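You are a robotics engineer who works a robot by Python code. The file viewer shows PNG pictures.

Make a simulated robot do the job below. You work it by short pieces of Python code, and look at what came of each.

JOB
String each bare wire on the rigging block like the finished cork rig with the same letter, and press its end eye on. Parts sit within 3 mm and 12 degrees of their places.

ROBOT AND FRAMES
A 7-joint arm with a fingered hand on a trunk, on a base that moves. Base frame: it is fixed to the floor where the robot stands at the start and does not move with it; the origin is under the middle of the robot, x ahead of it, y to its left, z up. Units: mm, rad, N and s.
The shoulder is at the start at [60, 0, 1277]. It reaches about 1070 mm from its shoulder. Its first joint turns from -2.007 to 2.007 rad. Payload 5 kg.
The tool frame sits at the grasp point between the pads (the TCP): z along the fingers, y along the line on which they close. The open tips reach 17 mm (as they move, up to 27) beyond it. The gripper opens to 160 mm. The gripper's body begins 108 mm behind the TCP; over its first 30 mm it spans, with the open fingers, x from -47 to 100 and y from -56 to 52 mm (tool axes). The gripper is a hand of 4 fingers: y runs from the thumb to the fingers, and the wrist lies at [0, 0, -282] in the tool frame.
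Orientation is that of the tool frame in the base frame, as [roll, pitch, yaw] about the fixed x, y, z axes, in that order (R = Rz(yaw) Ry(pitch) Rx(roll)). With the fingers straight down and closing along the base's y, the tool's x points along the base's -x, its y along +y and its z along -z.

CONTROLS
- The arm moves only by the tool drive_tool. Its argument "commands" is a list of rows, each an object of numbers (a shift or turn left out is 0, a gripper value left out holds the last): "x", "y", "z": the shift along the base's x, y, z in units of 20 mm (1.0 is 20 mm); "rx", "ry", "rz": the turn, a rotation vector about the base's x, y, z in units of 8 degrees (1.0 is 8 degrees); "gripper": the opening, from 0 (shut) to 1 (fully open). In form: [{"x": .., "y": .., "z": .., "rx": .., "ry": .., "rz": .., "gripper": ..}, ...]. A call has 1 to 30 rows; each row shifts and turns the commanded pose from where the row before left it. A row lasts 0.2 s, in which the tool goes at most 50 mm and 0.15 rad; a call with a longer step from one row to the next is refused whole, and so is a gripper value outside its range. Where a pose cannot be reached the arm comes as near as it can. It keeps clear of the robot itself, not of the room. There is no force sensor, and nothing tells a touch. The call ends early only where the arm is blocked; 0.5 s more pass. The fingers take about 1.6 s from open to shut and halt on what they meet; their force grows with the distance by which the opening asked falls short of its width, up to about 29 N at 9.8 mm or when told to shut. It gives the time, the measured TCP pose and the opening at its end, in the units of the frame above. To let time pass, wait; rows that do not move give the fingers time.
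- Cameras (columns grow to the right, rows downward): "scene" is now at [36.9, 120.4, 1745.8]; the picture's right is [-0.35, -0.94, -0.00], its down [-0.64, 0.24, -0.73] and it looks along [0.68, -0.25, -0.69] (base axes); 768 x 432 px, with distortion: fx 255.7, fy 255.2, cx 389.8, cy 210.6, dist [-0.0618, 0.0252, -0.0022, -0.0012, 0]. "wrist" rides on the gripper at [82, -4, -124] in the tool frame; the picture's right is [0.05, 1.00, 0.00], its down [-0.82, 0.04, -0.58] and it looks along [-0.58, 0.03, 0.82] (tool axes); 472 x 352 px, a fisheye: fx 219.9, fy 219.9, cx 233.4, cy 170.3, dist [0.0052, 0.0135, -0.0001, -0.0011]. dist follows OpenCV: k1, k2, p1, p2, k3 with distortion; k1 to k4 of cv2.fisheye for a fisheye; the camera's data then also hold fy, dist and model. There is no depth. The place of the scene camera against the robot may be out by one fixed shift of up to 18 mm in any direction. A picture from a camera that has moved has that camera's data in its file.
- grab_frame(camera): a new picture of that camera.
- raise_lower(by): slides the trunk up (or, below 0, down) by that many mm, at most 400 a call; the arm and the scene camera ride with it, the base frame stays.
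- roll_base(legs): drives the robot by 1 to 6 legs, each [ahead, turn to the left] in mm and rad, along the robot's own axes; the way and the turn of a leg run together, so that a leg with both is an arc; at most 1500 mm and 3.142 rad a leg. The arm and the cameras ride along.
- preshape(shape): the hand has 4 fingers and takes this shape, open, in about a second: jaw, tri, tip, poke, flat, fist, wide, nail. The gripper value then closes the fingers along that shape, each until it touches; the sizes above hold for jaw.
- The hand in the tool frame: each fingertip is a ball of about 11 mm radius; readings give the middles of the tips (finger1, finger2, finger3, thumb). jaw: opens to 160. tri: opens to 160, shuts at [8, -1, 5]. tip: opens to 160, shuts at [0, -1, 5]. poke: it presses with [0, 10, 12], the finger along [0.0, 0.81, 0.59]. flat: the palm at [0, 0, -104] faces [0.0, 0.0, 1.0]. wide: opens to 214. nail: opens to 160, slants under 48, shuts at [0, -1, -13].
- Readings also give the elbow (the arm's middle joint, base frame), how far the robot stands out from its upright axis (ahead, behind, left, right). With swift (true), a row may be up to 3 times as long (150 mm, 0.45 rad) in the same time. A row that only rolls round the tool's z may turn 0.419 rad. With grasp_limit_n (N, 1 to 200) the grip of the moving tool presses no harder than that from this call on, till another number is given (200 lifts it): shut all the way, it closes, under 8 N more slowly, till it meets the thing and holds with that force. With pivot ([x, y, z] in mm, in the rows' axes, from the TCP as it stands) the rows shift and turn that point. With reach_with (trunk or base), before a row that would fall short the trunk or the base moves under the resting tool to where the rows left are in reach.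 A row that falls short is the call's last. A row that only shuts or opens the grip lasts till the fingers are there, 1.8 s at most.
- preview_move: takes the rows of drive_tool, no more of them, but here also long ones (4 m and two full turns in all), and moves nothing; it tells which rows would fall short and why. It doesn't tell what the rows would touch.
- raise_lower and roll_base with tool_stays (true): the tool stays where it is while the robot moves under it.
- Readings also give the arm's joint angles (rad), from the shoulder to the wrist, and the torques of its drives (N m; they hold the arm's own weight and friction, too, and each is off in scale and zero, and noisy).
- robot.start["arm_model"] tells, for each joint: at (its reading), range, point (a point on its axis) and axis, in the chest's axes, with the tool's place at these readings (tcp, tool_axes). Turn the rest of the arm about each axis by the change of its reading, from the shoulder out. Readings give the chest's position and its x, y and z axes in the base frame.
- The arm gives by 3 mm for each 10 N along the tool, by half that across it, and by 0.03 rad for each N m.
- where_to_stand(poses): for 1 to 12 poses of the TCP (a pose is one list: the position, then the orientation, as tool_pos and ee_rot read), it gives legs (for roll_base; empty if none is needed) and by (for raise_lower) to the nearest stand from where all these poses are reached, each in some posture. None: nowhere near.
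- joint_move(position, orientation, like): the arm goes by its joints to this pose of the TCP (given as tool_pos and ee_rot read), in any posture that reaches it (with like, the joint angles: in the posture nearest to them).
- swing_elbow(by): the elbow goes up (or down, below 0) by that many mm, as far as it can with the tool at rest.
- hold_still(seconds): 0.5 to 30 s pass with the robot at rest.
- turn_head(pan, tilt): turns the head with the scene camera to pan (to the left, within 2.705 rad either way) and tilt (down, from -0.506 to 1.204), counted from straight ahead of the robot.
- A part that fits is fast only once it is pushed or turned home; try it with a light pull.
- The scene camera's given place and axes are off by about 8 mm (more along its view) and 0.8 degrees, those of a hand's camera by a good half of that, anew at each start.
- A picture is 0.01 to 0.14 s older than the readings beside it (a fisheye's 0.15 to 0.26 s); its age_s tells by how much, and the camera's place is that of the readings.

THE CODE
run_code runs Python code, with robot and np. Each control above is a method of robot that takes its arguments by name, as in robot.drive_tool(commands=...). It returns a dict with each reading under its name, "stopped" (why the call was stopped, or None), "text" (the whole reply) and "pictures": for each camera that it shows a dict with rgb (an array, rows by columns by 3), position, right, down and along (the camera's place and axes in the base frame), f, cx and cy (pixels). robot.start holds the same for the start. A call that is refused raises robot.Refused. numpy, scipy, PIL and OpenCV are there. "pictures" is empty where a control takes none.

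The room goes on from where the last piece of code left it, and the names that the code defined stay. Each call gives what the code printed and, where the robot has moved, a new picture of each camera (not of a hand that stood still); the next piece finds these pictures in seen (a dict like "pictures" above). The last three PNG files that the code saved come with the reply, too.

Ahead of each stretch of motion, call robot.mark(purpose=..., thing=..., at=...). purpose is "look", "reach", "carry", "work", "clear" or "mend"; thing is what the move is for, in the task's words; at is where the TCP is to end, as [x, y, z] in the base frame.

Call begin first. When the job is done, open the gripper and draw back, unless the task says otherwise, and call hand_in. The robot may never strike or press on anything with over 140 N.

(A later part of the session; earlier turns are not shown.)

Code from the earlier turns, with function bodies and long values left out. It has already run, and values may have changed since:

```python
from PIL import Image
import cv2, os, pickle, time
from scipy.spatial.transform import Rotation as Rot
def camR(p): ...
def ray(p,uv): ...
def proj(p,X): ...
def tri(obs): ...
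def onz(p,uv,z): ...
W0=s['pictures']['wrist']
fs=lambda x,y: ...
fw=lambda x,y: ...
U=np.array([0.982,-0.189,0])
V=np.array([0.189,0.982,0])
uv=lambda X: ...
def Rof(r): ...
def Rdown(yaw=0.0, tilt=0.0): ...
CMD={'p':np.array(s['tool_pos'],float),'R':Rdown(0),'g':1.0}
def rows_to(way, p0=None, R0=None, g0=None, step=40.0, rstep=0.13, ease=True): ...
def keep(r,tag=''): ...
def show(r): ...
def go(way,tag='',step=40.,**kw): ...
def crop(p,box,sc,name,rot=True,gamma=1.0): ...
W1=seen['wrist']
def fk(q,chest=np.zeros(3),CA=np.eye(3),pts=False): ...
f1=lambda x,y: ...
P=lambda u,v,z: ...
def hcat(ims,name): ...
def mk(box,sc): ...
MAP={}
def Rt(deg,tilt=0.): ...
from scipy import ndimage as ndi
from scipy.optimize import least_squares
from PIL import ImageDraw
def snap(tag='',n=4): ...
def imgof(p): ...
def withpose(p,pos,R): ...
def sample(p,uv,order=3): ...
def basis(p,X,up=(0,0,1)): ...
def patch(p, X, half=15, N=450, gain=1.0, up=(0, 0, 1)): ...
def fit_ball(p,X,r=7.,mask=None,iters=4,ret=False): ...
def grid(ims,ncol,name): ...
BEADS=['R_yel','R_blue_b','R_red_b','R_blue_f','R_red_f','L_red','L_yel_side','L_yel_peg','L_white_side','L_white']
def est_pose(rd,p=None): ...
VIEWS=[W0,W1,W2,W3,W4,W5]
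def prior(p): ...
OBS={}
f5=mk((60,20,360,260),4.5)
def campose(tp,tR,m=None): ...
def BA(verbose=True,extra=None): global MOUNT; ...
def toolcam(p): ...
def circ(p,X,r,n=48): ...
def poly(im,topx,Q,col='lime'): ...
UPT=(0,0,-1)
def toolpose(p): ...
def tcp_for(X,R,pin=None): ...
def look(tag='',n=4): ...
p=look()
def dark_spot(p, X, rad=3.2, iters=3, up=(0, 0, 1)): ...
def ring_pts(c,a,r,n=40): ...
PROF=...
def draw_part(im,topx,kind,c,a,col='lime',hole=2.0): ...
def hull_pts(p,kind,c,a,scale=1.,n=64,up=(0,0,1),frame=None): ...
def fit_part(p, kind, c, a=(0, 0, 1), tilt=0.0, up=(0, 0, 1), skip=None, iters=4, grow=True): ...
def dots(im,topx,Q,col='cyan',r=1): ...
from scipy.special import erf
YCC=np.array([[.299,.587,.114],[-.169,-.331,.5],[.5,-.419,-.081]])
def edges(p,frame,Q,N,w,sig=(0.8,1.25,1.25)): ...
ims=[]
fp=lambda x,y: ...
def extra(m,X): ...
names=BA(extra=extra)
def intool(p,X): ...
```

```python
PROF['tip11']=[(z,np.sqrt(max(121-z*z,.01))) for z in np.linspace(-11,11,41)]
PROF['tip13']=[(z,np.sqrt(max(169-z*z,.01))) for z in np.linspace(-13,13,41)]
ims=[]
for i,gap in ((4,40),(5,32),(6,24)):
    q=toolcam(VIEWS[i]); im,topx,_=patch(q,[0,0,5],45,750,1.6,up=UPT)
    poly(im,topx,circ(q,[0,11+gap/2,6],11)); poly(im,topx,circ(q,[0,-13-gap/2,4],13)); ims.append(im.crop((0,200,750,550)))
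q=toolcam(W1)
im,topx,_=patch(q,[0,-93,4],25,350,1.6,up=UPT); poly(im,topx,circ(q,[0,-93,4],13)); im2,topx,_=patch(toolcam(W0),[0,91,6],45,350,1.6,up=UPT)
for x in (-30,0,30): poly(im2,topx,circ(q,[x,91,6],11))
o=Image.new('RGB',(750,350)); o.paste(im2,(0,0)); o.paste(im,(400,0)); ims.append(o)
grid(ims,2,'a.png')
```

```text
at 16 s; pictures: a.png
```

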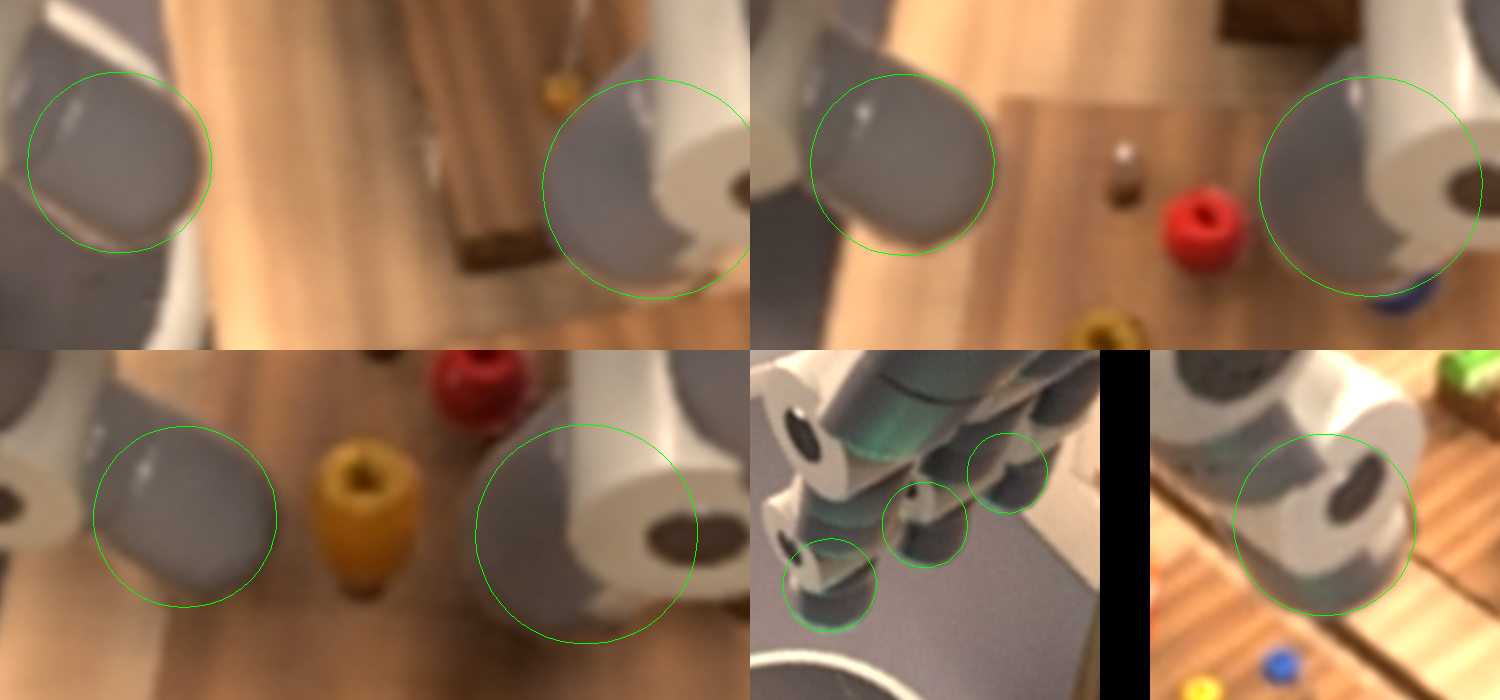

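```python
def grip(g,**kw):
    r=robot.drive_tool(commands=[{'gripper':g}],**kw); CMD['g']=g; show(r); keep(r,'grip'); print(r['fingertips'][1],r['fingertips'][3]); return r
def hv(p,half=25,N=700,gain=1.5,c=(0,0,5)):
    q=toolcam(p); im,topx,touv=patch(q,c,half,N,gain,up=UPT); return q,im,topx,touv
r=grip(0.0,grasp_limit_n=7); p7=look('held brass1')
ims=[]
for pp in (VIEWS[6],p7):
    q,im,topx,_=hv(pp); draw_part(im,topx,'brass',intool(VIEWS[6],MAP['R_brass_peg']),[0,0,-1]); ims.append(im)
grid(ims,2,'a.png')
```

```text
t 16.9 pos [386.3, -560.0, 849.8] cmd [ 386.89  -560.576  848.217] rot [-3.139, 0.001, -1.752] gap 9.3 stopped None pics []
[0.1, 15.4, 6.1] [-0.2, -15.9, 3.8]
view 7 meas-cmd [ 0.47  -0.847  1.08 ] [ 0.002 -0.003 -0.001]
at 17 s; pictures: scene, wrist, a.png
```

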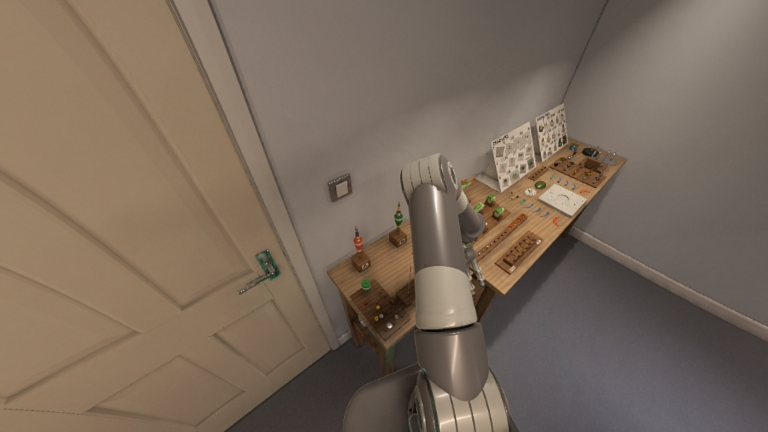

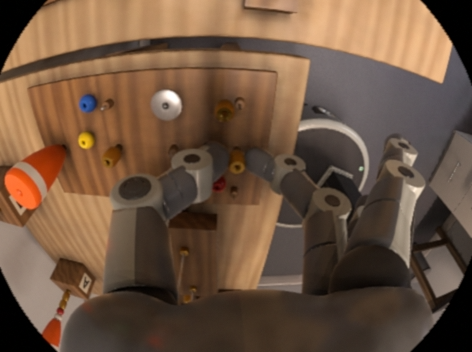

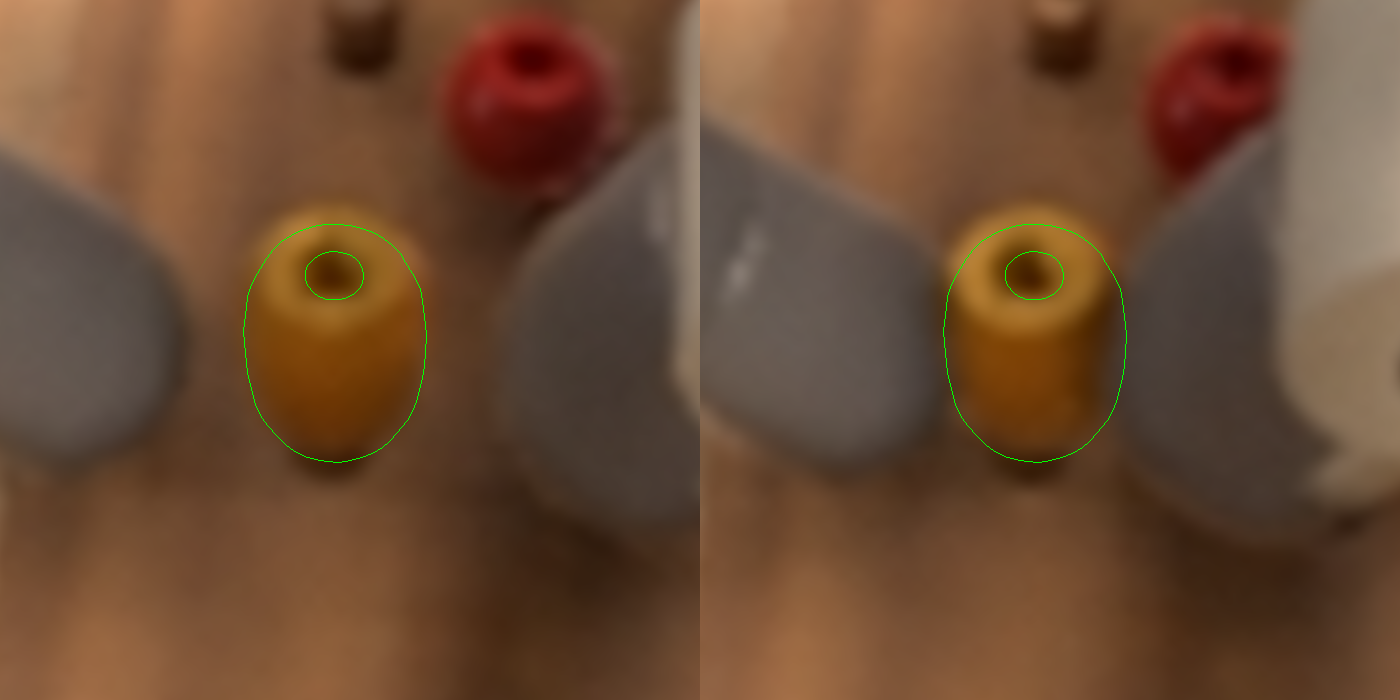

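```python
PROF['brass']=[(-9.5,4.3),(-8.7,5.2),(-6,5.95),(-3,6.4),(0,6.5),(3,6.4),(6,5.95),(8.7,5.2),(9.5,4.3)]
OFF=np.array([0.65,-0.6,1.45])
HELD=dict(kind='brass',c=intool(VIEWS[6],MAP['R_brass_peg'])+[0,0.1,-0.5],a=np.array([0,0,-1.]))
WB=(MAP['wB_top']+MAP['wB_base'])/2; WB[2]=1028.8; WA=(MAP['wA_top']+MAP['wA_base'])/2; WA[2]=1028.8
R=Rt(90); t=tcp_for(WB+[0,0,9.5+10],R,HELD['c'])
robot.mark(purpose='carry',thing='brass weight onto wire B',at=list(t))
c0=CMD['p'].copy()
r=go([(c0+[0,0,16],R,0,8),(c0+[0,0,40],R,0,24),(P(508,-445,1000),R,0,42),(P(524,-400,1052),R,0,36),(t,R,0,20)],'over B'); p=look()
q,im,topx,touv=hv(p,30,900); draw_part(im,topx,'brass',HELD['c'],HELD['a'],hole=2.3)
poly(im,topx,[intool(p,WB),intool(p,WB-[0,0,6])],'red')
im2=hv(p,30,900)[1]
grid([im,im2],2,'a.png')
```

```text
t 19.6 pos [452.9, -453.1, 1052.8] cmd [ 455.085 -455.01  1052.341] rot [-3.139, -0.002, -1.752] gap 9.3 stopped None pics []
log 7
view 8 meas-cmd [-0.995  2.135  0.505] [-0.    -0.002 -0.001]
at 20 s; pictures: scene, wrist, a.png
```

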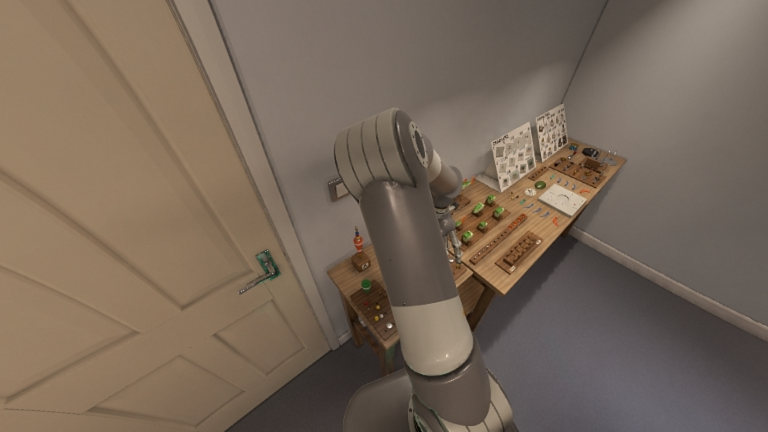

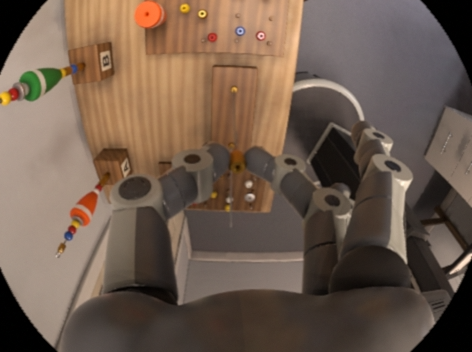

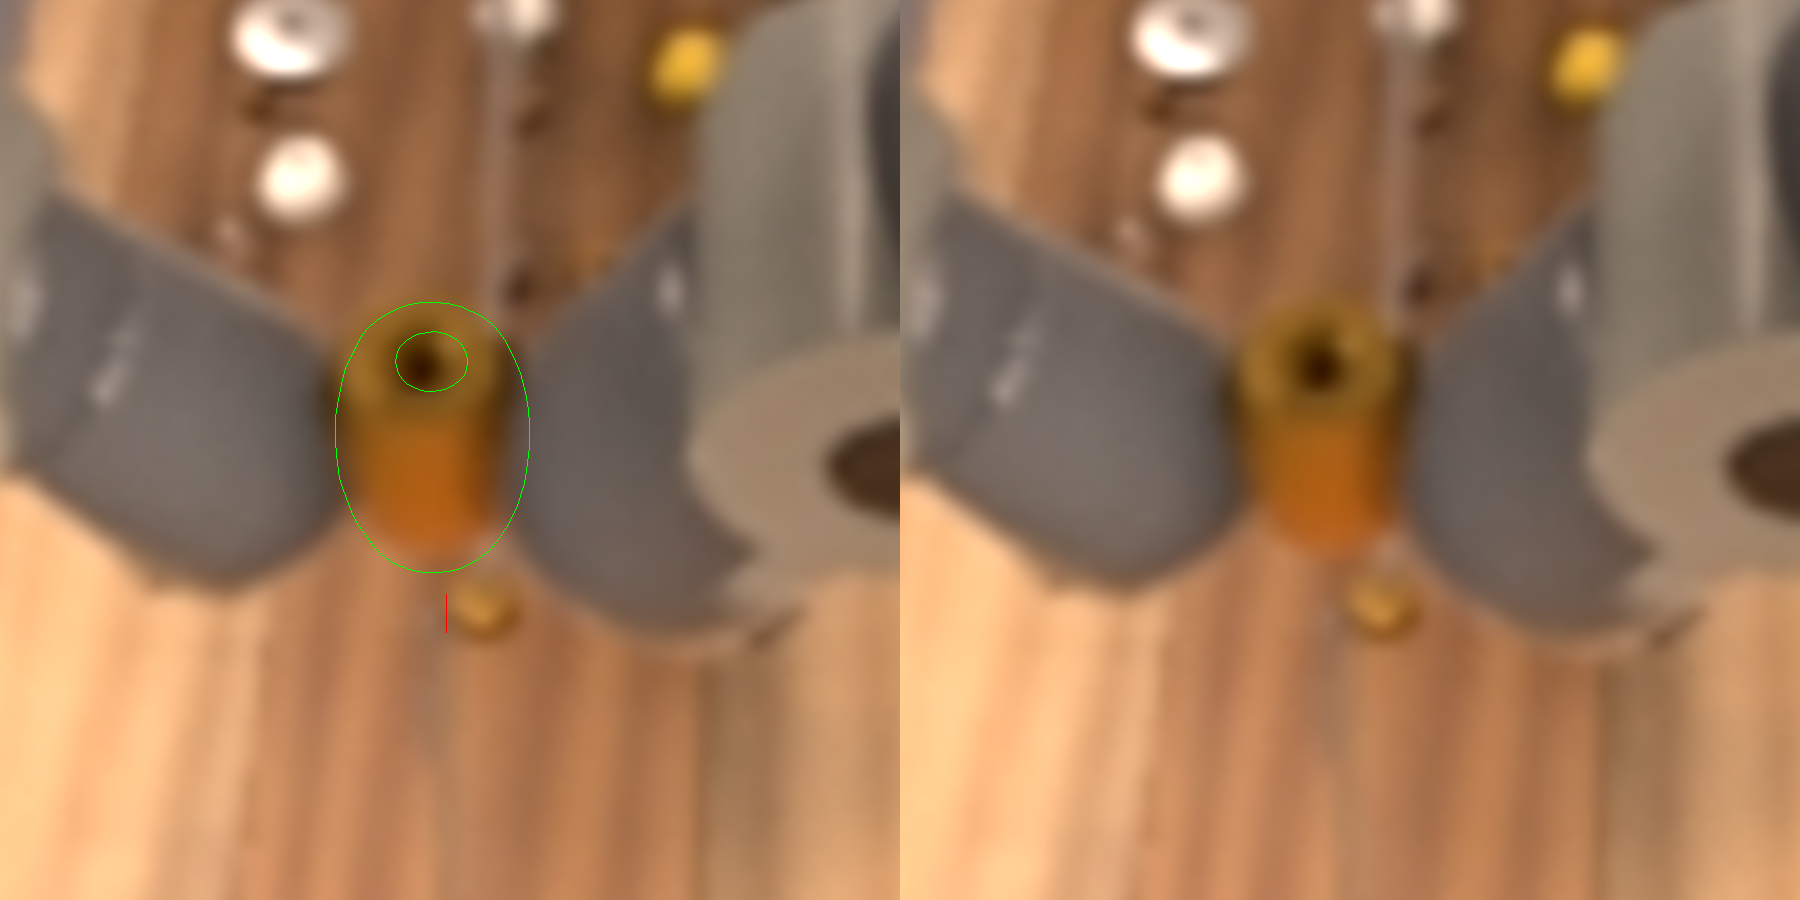

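```python
p8=p
R=Rt(45); t=tcp_for(WB+[0,0,9.5+10],R,HELD['c'])
r=go([(t,R,0,20)],'over B 45'); p=look()
def chroma(im):
    a=np.array(im).astype(float)+1; c=(a[...,2]/a[...,0]); lo,hi=np.percentile(c,[2,85]); return Image.fromarray(np.clip((c-lo)/(hi-lo)*255,0,255).astype(np.uint8)).convert('RGB')
ims=[]
for pp in (p8,p):
    q,im,topx,touv=hv(pp,22,600,c=(0,0,17)); ch=chroma(im); draw_part(im,topx,'brass',HELD['c'],HELD['a'],hole=2.3)
    dots(im,topx,[intool(pp,WB),intool(pp,WB-[0,0,20])],'red',2); ims+=[im,ch]
grid(ims,2,'a.png')
```

```text
t 21.4 pos [454.2, -455.8, 1052.9] cmd [ 453.993 -455.428 1052.341] rot [-3.139, 0.005, -2.533] gap 9.3 stopped None pics []
log 8
view 9 meas-cmd [0.575 0.296 0.706] [ 0.001 -0.005  0.003]
at 21 s; pictures: scene, wrist, a.png
```

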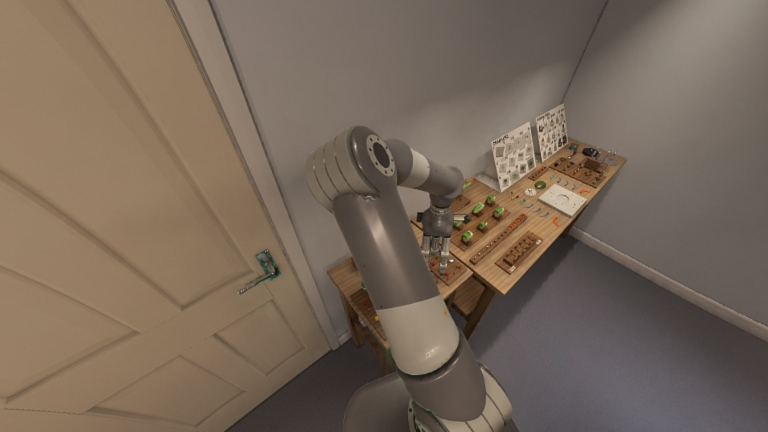

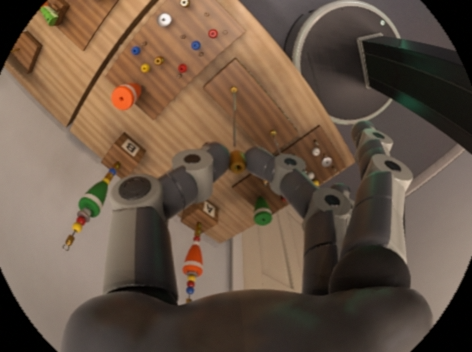

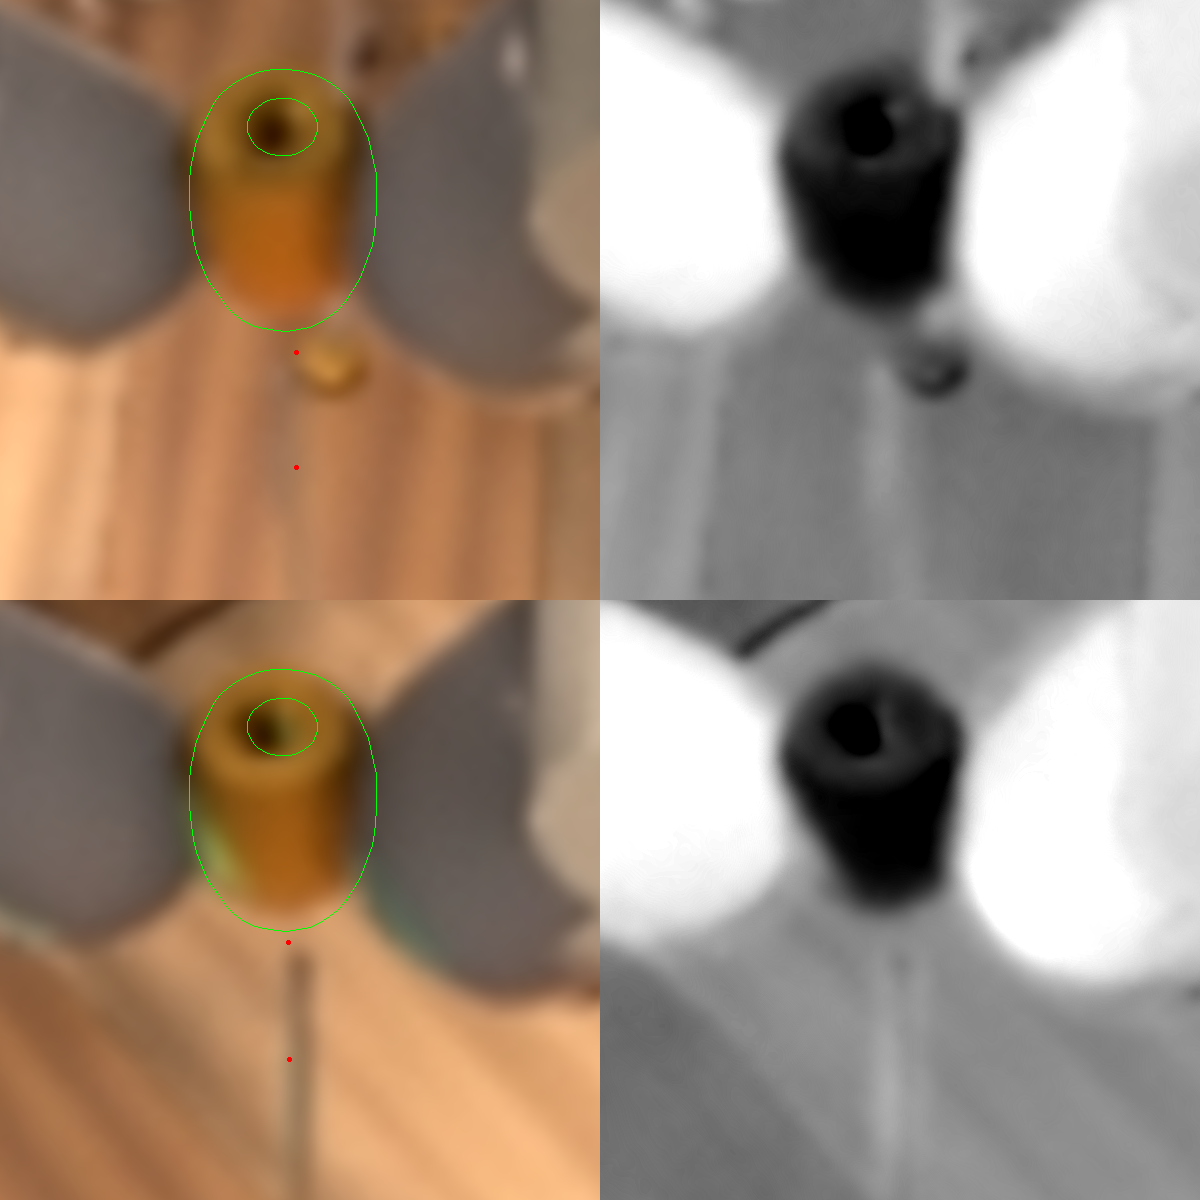

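```python
p9=p
ims=[];TU={}
for j,(i,k) in enumerate([(8,'wA_top'),(8,'wB_base'),(8,'wA_base'),(9,'wB_top'),(9,'wB_base'),(9,'wA_base'),(1,'wA_top'),(1,'wB_top'),(2,'wA_top'),(2,'wB_top'),(8,'labB'),(8,'labA'),(9,'labB'),(9,'eyeB'),(8,'eyeA')]):
    im,topx,touv=patch(VIEWS[i],MAP[k],15,300,1.3); TU[j]=(i,k,touv); d=ImageDraw.Draw(im); d.text((2,2),f'{j} v{i} {k}')
    for a in (0,280): d.line([(150,a),(150,a+20)],fill='red'); d.line([(a,150),(a+20,150)],fill='red')
    ims.append(im)
grid(ims,5,'a.png')
ONB={k:True for k in BEADS}
def autolm(i,names=None,verbose=True):
    pp=VIEWS[i]; out=[]
    for k in (names or [k for k in ONB if ONB[k]]):
        u=proj(pp,MAP[k])
        if not(6<u[0]<466 and 6<u[1]<285): continue
        o=fit_part(pp,'bead',MAP[k]); col=sample(pp,o['uv'][None]+[[0,-1]])[0]; col=col/col.sum()
        ref={'yel':[.5,.42,.08],'blu':[.17,.28,.55],'red':[.72,.15,.13],'whi':[.36,.33,.31]}[k[2:5]]
        if o['q']<.25 and o['n']>=50 and abs(o['g'])<1.1 and np.linalg.norm(col-ref)<.16:
            OBS[i,k]=(o['uv'],0.15 if (o['q']<.13 and k[2:5] in('red','blu')) else .35); out.append((k,(o['uv']-u).round(1)))
    if verbose: print(i,out)
autolm(8); autolm(9)
```

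```text
8 [('R_yel', array([ 0.8, -1.8])), ('R_red_b', array([ 0. , -0.6])), ('L_yel_peg', array([-0.6,  0. ])), ('L_white', array([ 0.4, -0.2]))]
9 [('R_yel', array([-0.8, -1.6])), ('R_blue_b', array([-0.2, -1. ])), ('R_red_b', array([-0.3, -0.6])), ('R_blue_f', array([-0.2, -0.8])), ('L_white_side', array([ 0. , -0.6])), ('L_white', array([-0.1, -0.3]))]
at 21 s; pictures: a.png
```

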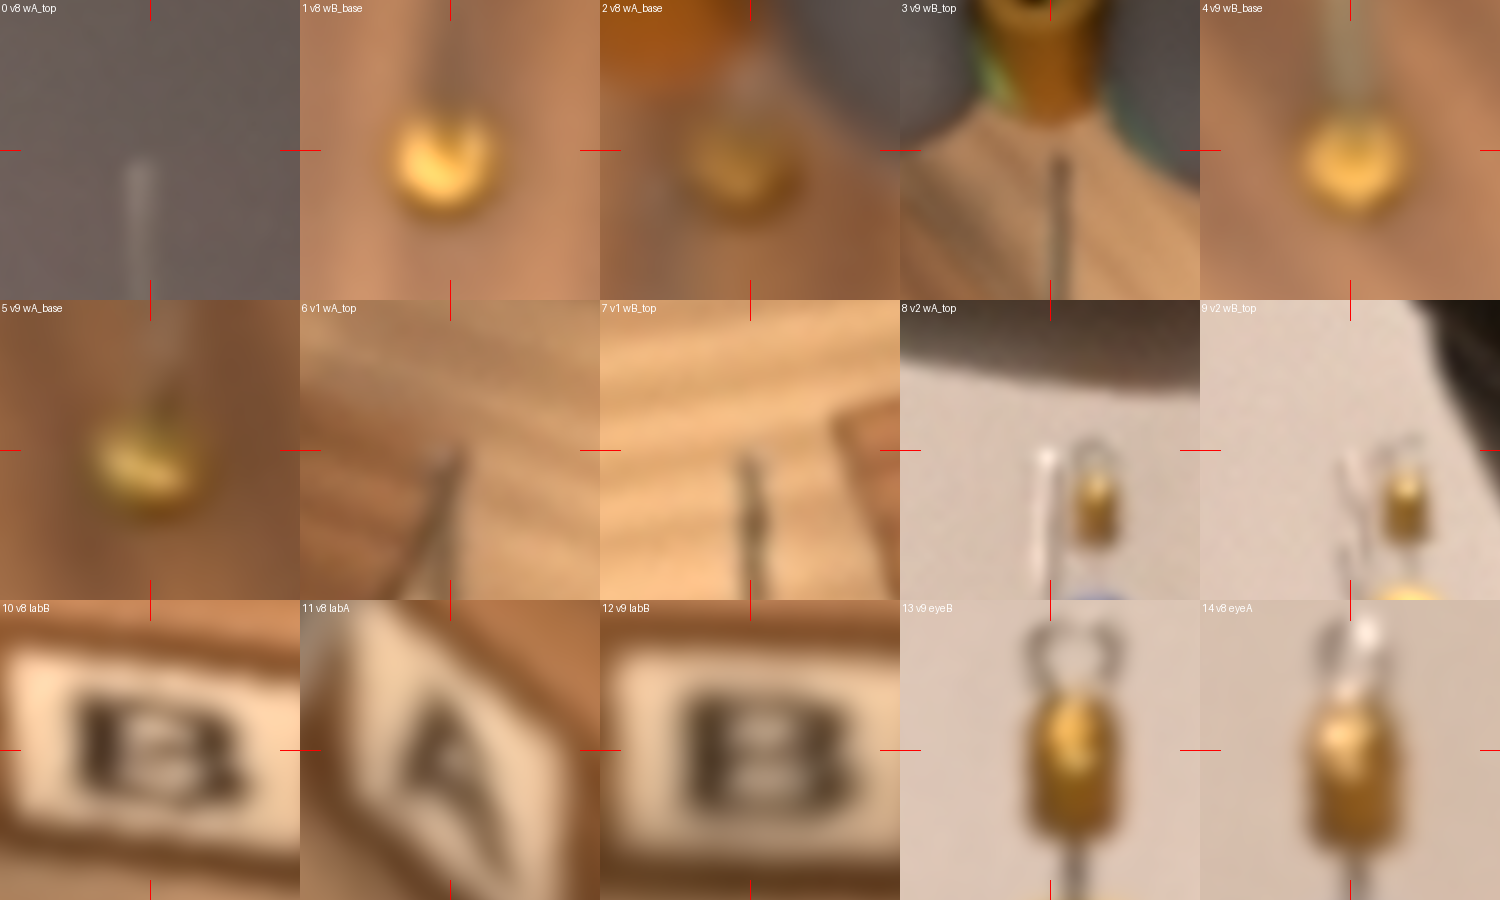

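```python
for j,(x,y) in enumerate([(140,170),(143,162),(142,168),(157,162),(153,160),(147,162),(148,160),(152,160),(149,158),(153,158),(155,150),(145,180),(165,155),(173,167),(152,175)]):
    i,k,touv=TU[j]; OBS[i,k]=(touv(x,y),0.25 if k[0]=='w' else .5)
OBS.pop((5,'R_brass_b'),None)
names=BA(extra=extra)
for k in ['wA_top','wA_base','wB_top','wB_base','R_brass_peg','R_brass_b','R_brass_loose','R_blue_f','RbFL']: print(f'{k:14s}',uv(MAP[k]).round(1))
for i in (5,6,8,9): print(i,toolpose(VIEWS[i])[0]-VIEWS[i]['cmd'][0],Rot.from_matrix(toolpose(VIEWS[i])[1]@VIEWS[i]['cmd'][1].T).as_rotvec())
print('brass in tool',intool(VIEWS[6],MAP['R_brass_peg']),'tip in tool',intool(p9,MAP['wB_top']))
q,im,topx,touv=hv(p9,20,800,c=(0,0,13)); c=intool(VIEWS[6],MAP['R_brass_peg']); draw_part(im,topx,'brass',c,HELD['a'],hole=2.3)
dots(im,topx,[intool(p9,MAP['wB_top'])],'red',2); dots(im,topx,[c+[0,0,intool(p9,MAP['wB_top'])[2]-c[2]]],'blue',2)
q,im2,topx,touv=hv(VIEWS[6],20,800,c=(0,0,13)); draw_part(im2,topx,'brass',c,HELD['a'],hole=2.3)
grid([im,im2],2,'a.png')
```

```text
0 [ 0.038  0.315  0.124  0.001 -0.001  0.002] rms 0.23 []
1 [ 0.032 -0.247 -0.29   0.001  0.002  0.001] rms 0.24 [('R_yel', array([-1.1,  0.3]))]
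2 [-0.136 -0.516 -0.657  0.     0.002 -0.001] rms 0.18 []
3 [-0.037  0.065 -0.376  0.001  0.001 -0.003] rms 0.18 []
4 [ 0.559  0.137  0.554 -0.    -0.003  0.001] rms 0.28 []
5 [-0.93   0.051 -0.344 -0.001  0.001 -0.   ] rms 0.28 []
6 [ 0.352 -0.831  0.723  0.     0.001 -0.001] rms 0.25 []
8 [ 0.277  0.442  0.38   0.    -0.    -0.001] rms 0.25 []
9 [-0.155  0.584 -0.114  0.    -0.002  0.002] rms 0.17 []
mount [ 2.976 -1.578 -6.197 -0.004  0.004 -0.009] sd [0.729 0.682 1.482 0.001 0.001 0.002] cost 127.80656968772772 n 231
wA_top         [ 530.  -261.  1028.3]
wA_base        [ 530.1 -260.9  847.4]
wB_top         [ 532.2 -360.5 1028. ]
wB_base        [ 532.4 -360.7  847.4]
R_brass_peg    [ 485.6 -476.9  844.5]
R_brass_b      [ 585.4 -473.9  844.6]
R_brass_loose  [ 496.1 -511.9  836.2]
R_blue_f       [ 530.2 -451.4  834.6]
RbFL           [ 460.5 -417.6  826.6]
5 [0.276 0.218 1.441] [0.004 0.    0.002]
6 [ 0.766 -1.006  1.912] [ 0.004 -0.001 -0.003]
8 [0.104 1.209 1.358] [ 0.    -0.002 -0.002]
9 [0.458 0.432 0.965] [ 0.001 -0.006  0.004]
brass in tool [-1.254  1.213  5.606] tip in tool [-0.102  0.466 25.319]
at 21 s; pictures: a.png
```

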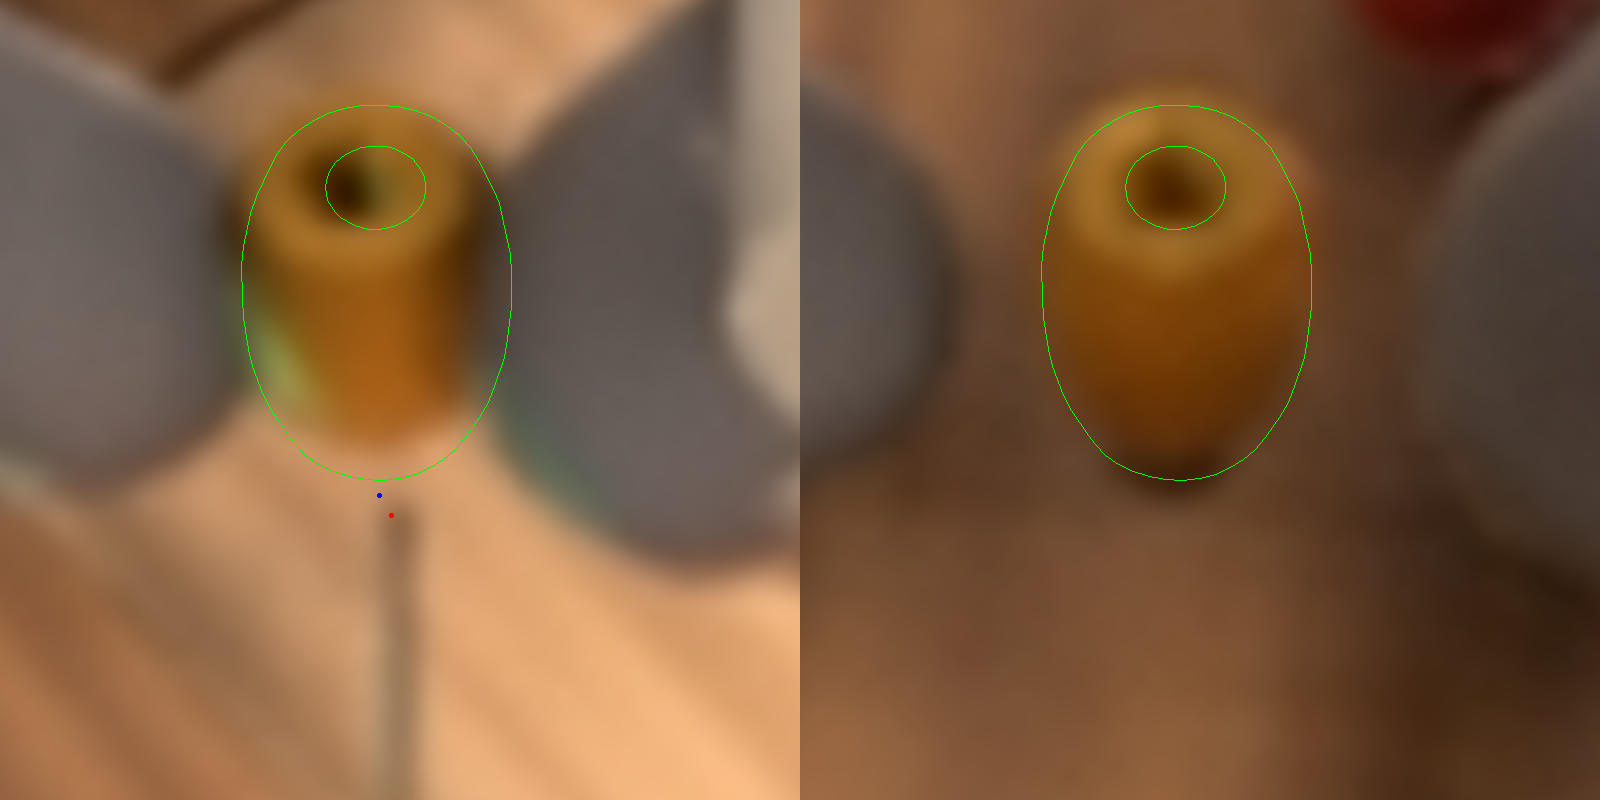

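```python
PROF['brass']=[(-9,4.0),(-8.3,5.1),(-6,5.9),(-3,6.35),(0,6.5),(3,6.35),(6,5.9),(8.3,5.1),(9,4.0)]
HELD['c']=np.array([-2.15,1.45,5.6])
WZ=1028.1
def shift(d,tag='shift',n=1,**kw):
    d=np.array(d,float); return go([(CMD['p']+d,None,None,max(np.linalg.norm(d)/n,.01)+1e-6)],tag,**kw)
def wview(p,W,half=20,N=800,gain=1.5):
    # held part and wire tip; blue dot: where the tip should be
    tp,tR=toolpose(p); dn=tR.T@np.array([0,0,-1.])
    b=HELD['c']-HELD['a']*PROF[HELD['kind']][-1][0]
    h=(tp+tR@b)[2]-W[2]; goal=b+dn*h
    q=toolcam(p); im,topx,touv=patch(q,HELD['c']+dn*8,half,N,gain,up=-dn); draw_part(im,topx,HELD['kind'],HELD['c'],HELD['a'],hole=2.3)
    dots(im,topx,[goal],'blue',2); dots(im,topx,[goal+dn*k for k in (10,20)],'blue',1)
    print('gap',round(h,2),'goal px',topx(goal)[0].round(0))
    def corr(x,y):
        X=onz(p,touv(x,y),W[2]); d=X-(tp+tR@goal); print('move by',d,'tool',tR.T@d); return d
    return im,corr
r=shift(CMD['R']@[2.05,-1.15,0]); p=look()
im,corr=wview(p,[0,0,WZ]); im.save('a.png')
```

```text
t 21.9 pos [452.3, -457.7, 1053.0] cmd [ 452.962 -457.54  1052.341] rot [-3.14, 0.005, -2.532] gap 9.3 stopped None pics []
log 9
view 10 meas-cmd [ 0.014 -0.27   0.326] [ 0.002 -0.005  0.004]
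gap 10.54 goal px [400. 513.]
at 22 s; pictures: scene, wrist, a.png
```

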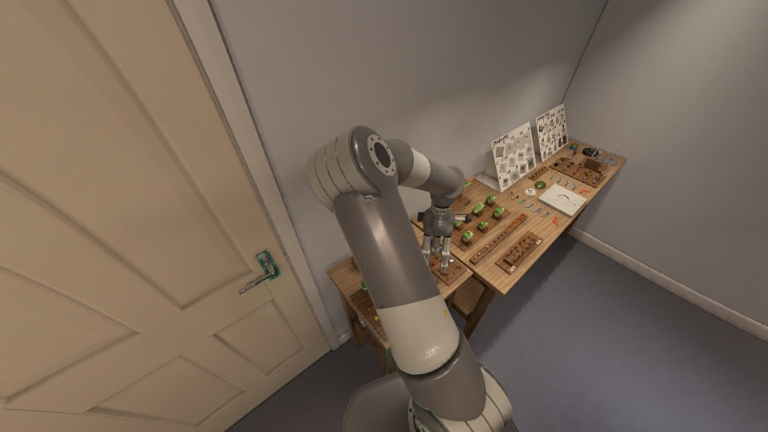

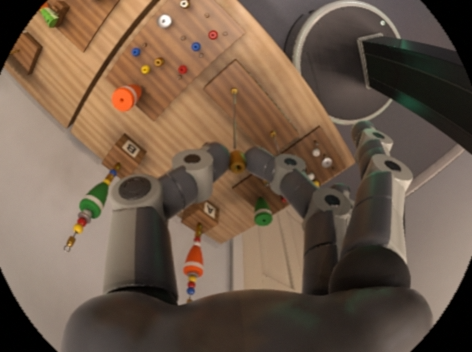

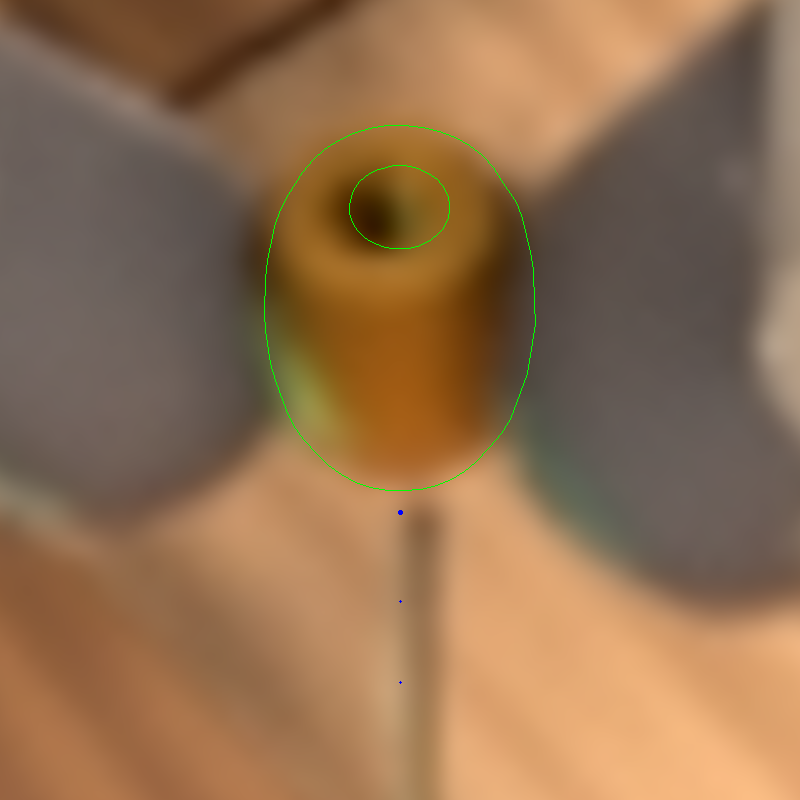

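```python
p10=p
def ortho(p,z,u0,u1,v0,v1,res=1.,gain=1.3):
    us=np.arange(u1,u0,-res); vs=np.arange(v1,v0,-res)
    Minv=np.linalg.inv(np.array([U,V,[0,0,1]]))
    G=np.stack(np.broadcast_arrays(us[:,None],vs[None],z),-1).reshape(-1,3)@Minv.T
    return Image.fromarray(np.clip(sample(p,proj(p,G)).reshape(len(us),len(vs),3)*gain,0,255).astype(np.uint8))
grid([ortho(VIEWS[i],845,430,630,-430,-190,0.5) for i in (1,2,8,9)]+[ortho(VIEWS[i],821,420,620,-600,-360,0.5) for i in (1,2,6,9)],4,'a.png')
q,im,topx,touv=hv(p10,20,800,c=HELD['c']+[0,0,8],gain=1)
a=np.array(im).astype(float)[540:780].mean(0)
for x in range(350,480,8): print(x,a[x].round(0),round(a[x,2]/a[x,0],3))
```

```text
350 [123.  90.  63.] 0.511
358 [124.  92.  64.] 0.517
366 [126.  94.  66.] 0.527
374 [127.  96.  68.] 0.541
382 [127.  98.  70.] 0.557
390 [124.  97.  71.] 0.568
398 [118.  93.  67.] 0.567
406 [111.  87.  61.] 0.553
414 [105.  81.  56.] 0.53
422 [104.  79.  53.] 0.511
430 [109.  82.  56.] 0.508
438 [120.  90.  62.] 0.516
446 [133. 100.  70.] 0.528
454 [142. 107.  76.] 0.531
462 [147. 109.  77.] 0.524
470 [148. 110.  76.] 0.515
478 [148. 109.  75.] 0.509
at 22 s; pictures: a.png
```

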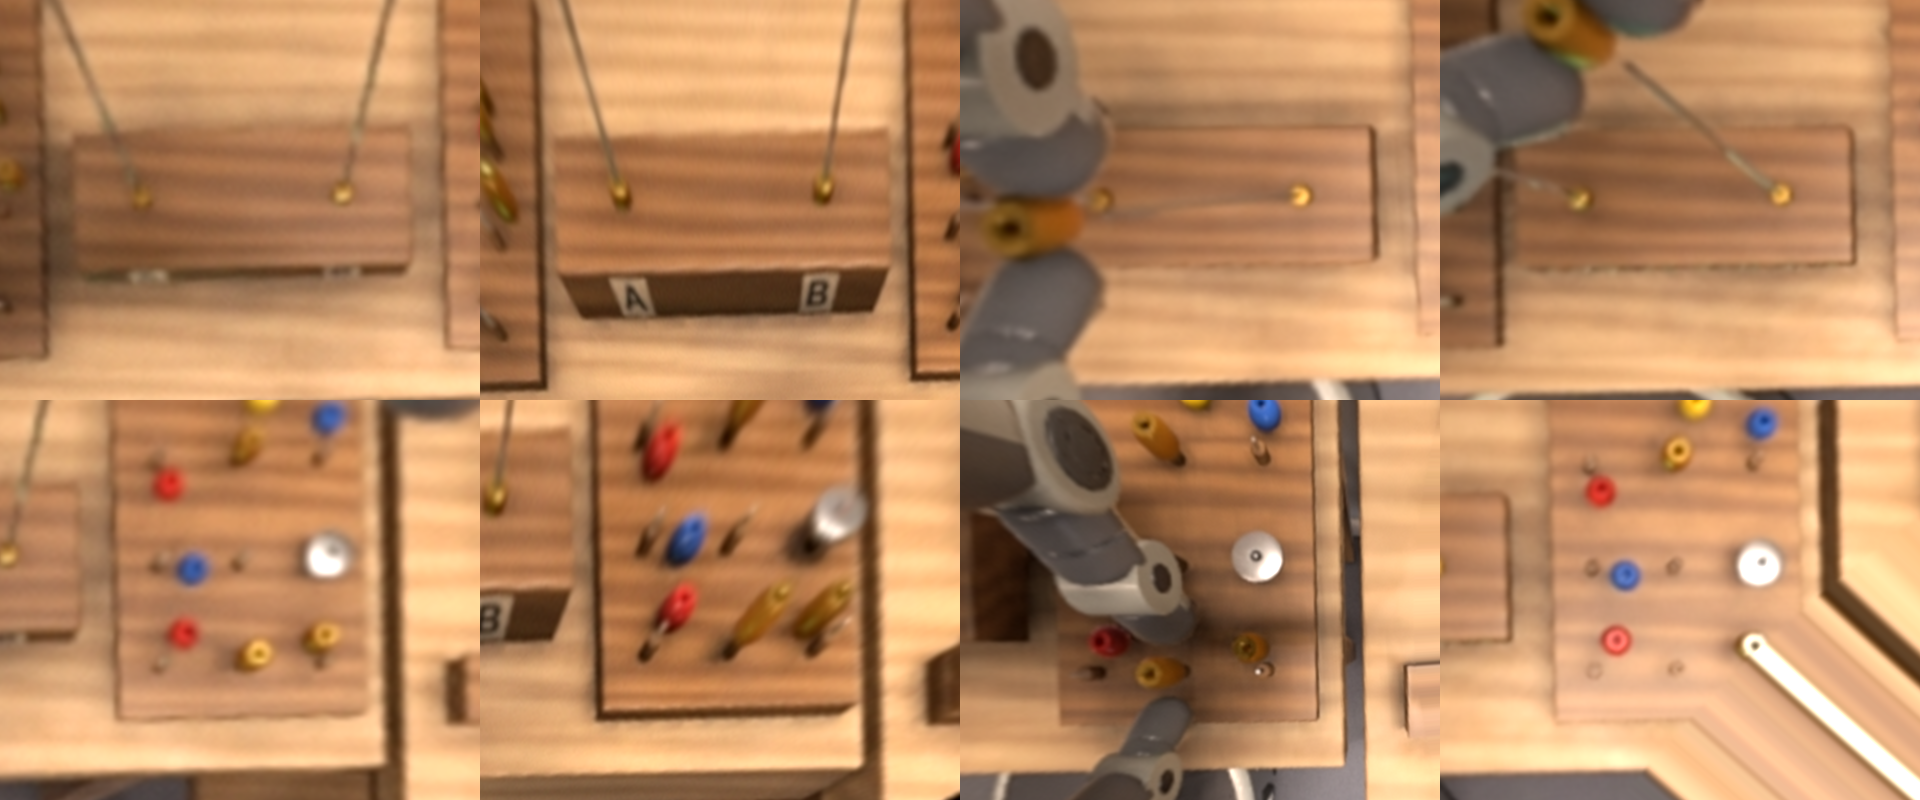

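```python
from matplotlib.path import Path as MPath
MINV=np.linalg.inv(np.array([U,V,[0,0,1]])); MUV=np.array([U,V,[0,0,1]])
def hp(p,s2=4.):
    if 'hp' not in p:
        g=np.log(imgof(p)@[.35,.5,.15]+8); p['hp']=ndi.spline_filter(ndi.gaussian_filter(g,0.8)-ndi.gaussian_filter(g,2.5),3)
    return p['hp']
HANDPOLY=MPath([(0,352),(0,280),(85,275),(82,180),(110,163),(150,158),(165,135),(215,128),(262,132),(305,140),(345,150),(345,108),(435,120),(435,280),(472,280),(472,352)])
def surf(p,px):
    d=ray(p,px); o=p['position']; X=np.full((len(px),3),np.nan)
    for z,(u0,u1,v0,v1) in [(820.6,(436,850,-555,-76)),(820.6,(300,850,-1000,-565)),(826.6,(452,680,-209,-83)),(826.6,(459,682,-541,-413)),(844,(494,567,-397,-226))]:
        Y=o+d*((z-o[2])/np.minimum(d[:,2],-1e-3))[:,None]; w=Y@MUV.T
        m=(w[:,0]>u0)&(w[:,0]<u1)&(w[:,1]>v0)&(w[:,1]<v1); X[m]=Y[m]
    return X
def okpx(p,px,tall=True):
    m=(px[:,0]>8)&(px[:,0]<464)&(px[:,1]>6)&(px[:,1]<345)&~HANDPOLY.contains_points(px)&(np.hypot(px[:,0]-233,px[:,1]-170)<225)
    d=ray(p,px); o=p['position']
    obst=[(MAP[k],11) for k in MAP if k[1]=='_' and 'cork' not in k and k[-2:]!='_h']
    obst+=[(MAP[k]-[0,0,z],24) for k in('R_cork','L_cork') for z in (0,20,40,55)]
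    obst+=[(np.r_[MAP[k][:2],z],7 if z>860 else 11) for k in('wA_base','wB_base') for z in range(850,1040,10)]
    obst+=[(np.r_[MAP[k][:2],z],52 if z<890 else 24) for k in('eyeA','eyeB') for z in range(840,1070,20)]
    for X,rr in obst:
        e=X-o; D=np.linalg.norm(e); m&=(d@e/D)<np.cos(rr/D+4/220)
    w=surf(p,px)@MUV.T; m&=~((w[:,1]<-590)); m&=np.isfinite(w[:,0])
    return m
def register(p,ref,apply=True,verbose=True):
    gx,gy=np.meshgrid(np.arange(8,465,1.5),np.arange(6,285,1.5)); px=np.c_[gx.ravel(),gy.ravel()]
    px=px[okpx(ref,px)]; X=surf(ref,px); u=proj(p,X); m=okpx(p,u); X=X[m]; px=px[m]
    A=ndi.map_coordinates(hp(ref),[px[:,1],px[:,0]],order=3,prefilter=False); H=hp(p); R0=camR(p); c0=p['position'].copy()
    cam=lambda x:withpose(p,c0+x[:3],Rot.from_rotvec(x[3:6]/300).as_matrix()@R0)
    def f(x):
        u=proj(cam(x),X); return ndi.map_coordinates(H,[u[:,1],u[:,0]],order=3,prefilter=False,mode='nearest')-A
    o=least_squares(f,np.zeros(6),loss='cauchy',f_scale=0.006,diff_step=None,jac='2-point')
    c=cam(o.x); cc=np.corrcoef(A,A+f(o.x))[0,1]
    if apply:
        for k in ('position','right','down','along'): p[k]=c[k]
    tp,tR=toolpose(c)
    if verbose: print('reg n',len(X),'corr %.2f'%cc,'true-cmd',tp-p['cmd'][0],Rot.from_matrix(tR@p['cmd'][1].T).as_rotvec())
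    return c
register(p10,p9); print('tip in tool',intool(p10,MAP['wB_top']),'moved',CMD['R'].T@(toolpose(p10)[0]-toolpose(p9)[0]))
register(p8,p9,apply=False); register(VIEWS[7],VIEWS[6]); register(VIEWS[6],VIEWS[5],apply=False);
```

```text
Traceback (most recent call last):
  File "code31", line 2, in <module>
    from matplotlib.path import Path as MPath
ModuleNotFoundError: No module named 'matplotlib'
at 22 s; pictures: none, as the robot has not moved
```

```python
MINV=np.linalg.inv(np.array([U,V,[0,0,1]])); MUV=np.array([U,V,[0,0,1]])
def hp(p,s2=4.):
    if 'hp' not in p:
        g=np.log(imgof(p)@[.35,.5,.15]+8); p['hp']=ndi.spline_filter(ndi.gaussian_filter(g,0.8)-ndi.gaussian_filter(g,2.5),3)
    return p['hp']
HM=np.zeros((352,472),np.uint8); cv2.fillPoly(HM,[np.array([(0,352),(0,280),(85,275),(82,180),(110,163),(150,158),(165,135),(215,128),(262,132),(305,140),(345,150),(345,108),(435,120),(435,280),(472,280),(472,352)],np.int32)],1)
def surf(p,px):
    d=ray(p,px); o=p['position']; X=np.full((len(px),3),np.nan)
    for z,(u0,u1,v0,v1) in [(820.6,(436,850,-555,-76)),(820.6,(300,850,-1000,-565)),(826.6,(452,680,-209,-83)),(826.6,(459,682,-541,-413)),(844,(494,567,-397,-226))]:
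        Y=o+d*((z-o[2])/np.minimum(d[:,2],-1e-3))[:,None]; w=Y@MUV.T
        m=(w[:,0]>u0)&(w[:,0]<u1)&(w[:,1]>v0)&(w[:,1]<v1); X[m]=Y[m]
    return X
def okpx(p,px):
    ix=np.clip(np.nan_to_num(px).round().astype(int),0,[471,351])
    m=(px[:,0]>8)&(px[:,0]<464)&(px[:,1]>6)&(px[:,1]<345)&(HM[ix[:,1],ix[:,0]]==0)&(np.hypot(px[:,0]-233,px[:,1]-170)<225)
    d=ray(p,px); o=p['position']
    obst=[(MAP[k],11) for k in MAP if k[1]=='_' and 'cork' not in k and k[-2:]!='_h']
    obst+=[(MAP[k]-[0,0,z],24) for k in('R_cork','L_cork') for z in (0,20,40,55)]
    obst+=[(np.r_[MAP[k][:2],z],7 if z>860 else 11) for k in('wA_base','wB_base') for z in range(850,1040,10)]
    obst+=[(np.r_[MAP[k][:2],z],52 if z<890 else 24) for k in('eyeA','eyeB') for z in range(840,1070,20)]
    for X,rr in obst:
        e=X-o; D=np.linalg.norm(e); m&=(d@e/D)<np.cos(rr/D+4/220)
    w=surf(p,px)@MUV.T; m&=~((w[:,1]<-590)); m&=np.isfinite(w[:,0])
    return m
def register(p,ref,apply=True,verbose=True):
    gx,gy=np.meshgrid(np.arange(8,465,1.5),np.arange(6,285,1.5)); px=np.c_[gx.ravel(),gy.ravel()]
    px=px[okpx(ref,px)]; X=surf(ref,px); u=proj(p,X); m=okpx(p,u); X=X[m]; px=px[m]
    A=ndi.map_coordinates(hp(ref),[px[:,1],px[:,0]],order=3,prefilter=False); H=hp(p); R0=camR(p); c0=p['position'].copy()
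    cam=lambda x:withpose(p,c0+x[:3],Rot.from_rotvec(x[3:6]/300).as_matrix()@R0)
    def f(x):
        u=proj(cam(x),X); return ndi.map_coordinates(H,[u[:,1],u[:,0]],order=3,prefilter=False,mode='nearest')-A
    o=least_squares(f,np.zeros(6),loss='cauchy',f_scale=0.006,jac='2-point')
    c=cam(o.x); cc=np.corrcoef(A,A+f(o.x))[0,1]
    if apply:
        for k in ('position','right','down','along'): p[k]=c[k]
    tp,tR=toolpose(c)
    if verbose: print('reg n',len(X),'corr %.2f'%cc,'true-cmd',tp-p['cmd'][0],Rot.from_matrix(tR@p['cmd'][1].T).as_rotvec())
    return c
register(p10,p9); print('tip in tool',intool(p10,MAP['wB_top']),'moved',CMD['R'].T@(toolpose(p10)[0]-toolpose(p9)[0]))
register(p8,p9,apply=False); register(VIEWS[7],VIEWS[6]); register(VIEWS[6],VIEWS[5],apply=False);
```

```text
reg n 8849 corr 0.99 true-cmd [0.111 1.191 0.693] [ 0.001 -0.007  0.002]
tip in tool [-2.002  0.797 25.058] moved [ 1.903 -0.329  0.272]
reg n 5377 corr 0.89 true-cmd [1.374 1.893 0.766] [-0.003  0.002 -0.001]
reg n 15100 corr 0.98 true-cmd [ 0.717 -0.706  2.262] [ 0.002 -0.002 -0.002]
reg n 10445 corr 0.88 true-cmd [ 1.024 -1.171  0.124] [ 0.003 -0.004  0.001]
at 22 s; pictures: none, as the robot has not moved
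```

```python
HELD['c']=np.array([-1.85,1.45,5.2])
REF={'B':p9}; WIRE={'B':MAP['wB_top'].copy(),'A':MAP['wA_top'].copy()}
def err(p,w):
    tp,tR=toolpose(p); b=tp+tR@(HELD['c']-HELD['a']*PROF[HELD['kind']][-1][0]); d=WIRE[w]-b
    ax=tR@HELD['a']
    print('wire-bore',d,'tool',(tR.T@d).round(2),'axis',ax.round(3)); return d
d=err(p10,'B')
r=shift([d[0],d[1],-7],n=2); p=look(); register(p,REF['B']); d=err(p,'B')
im,corr=wview(p,WIRE['B']); im.save('a.png')
```

```text
wire-bore [  0.569  -0.437 -10.855] tool [-0.15 -0.65 10.86] axis [-0.007 -0.001  1.   ]
t 22.6 pos [453.1, -458.0, 1046.3] cmd [ 453.53  -457.977 1045.341] rot [-3.14, 0.003, -2.532] gap 9.3 stopped None pics []
log 10
view 11 meas-cmd [-0.053 -0.436  0.738] [ 0.001 -0.004  0.004]
reg n 8738 corr 0.99 true-cmd [-0.395  0.025  2.55 ] [ 0.001 -0.006  0.003]
wire-bore [ 0.514  1.162 -5.712] tool [-1.05  0.67  5.72] axis [-0.006 -0.001  1.   ]
gap 5.71 goal px [401. 467.]
at 23 s; pictures: scene, wrist, a.png
```

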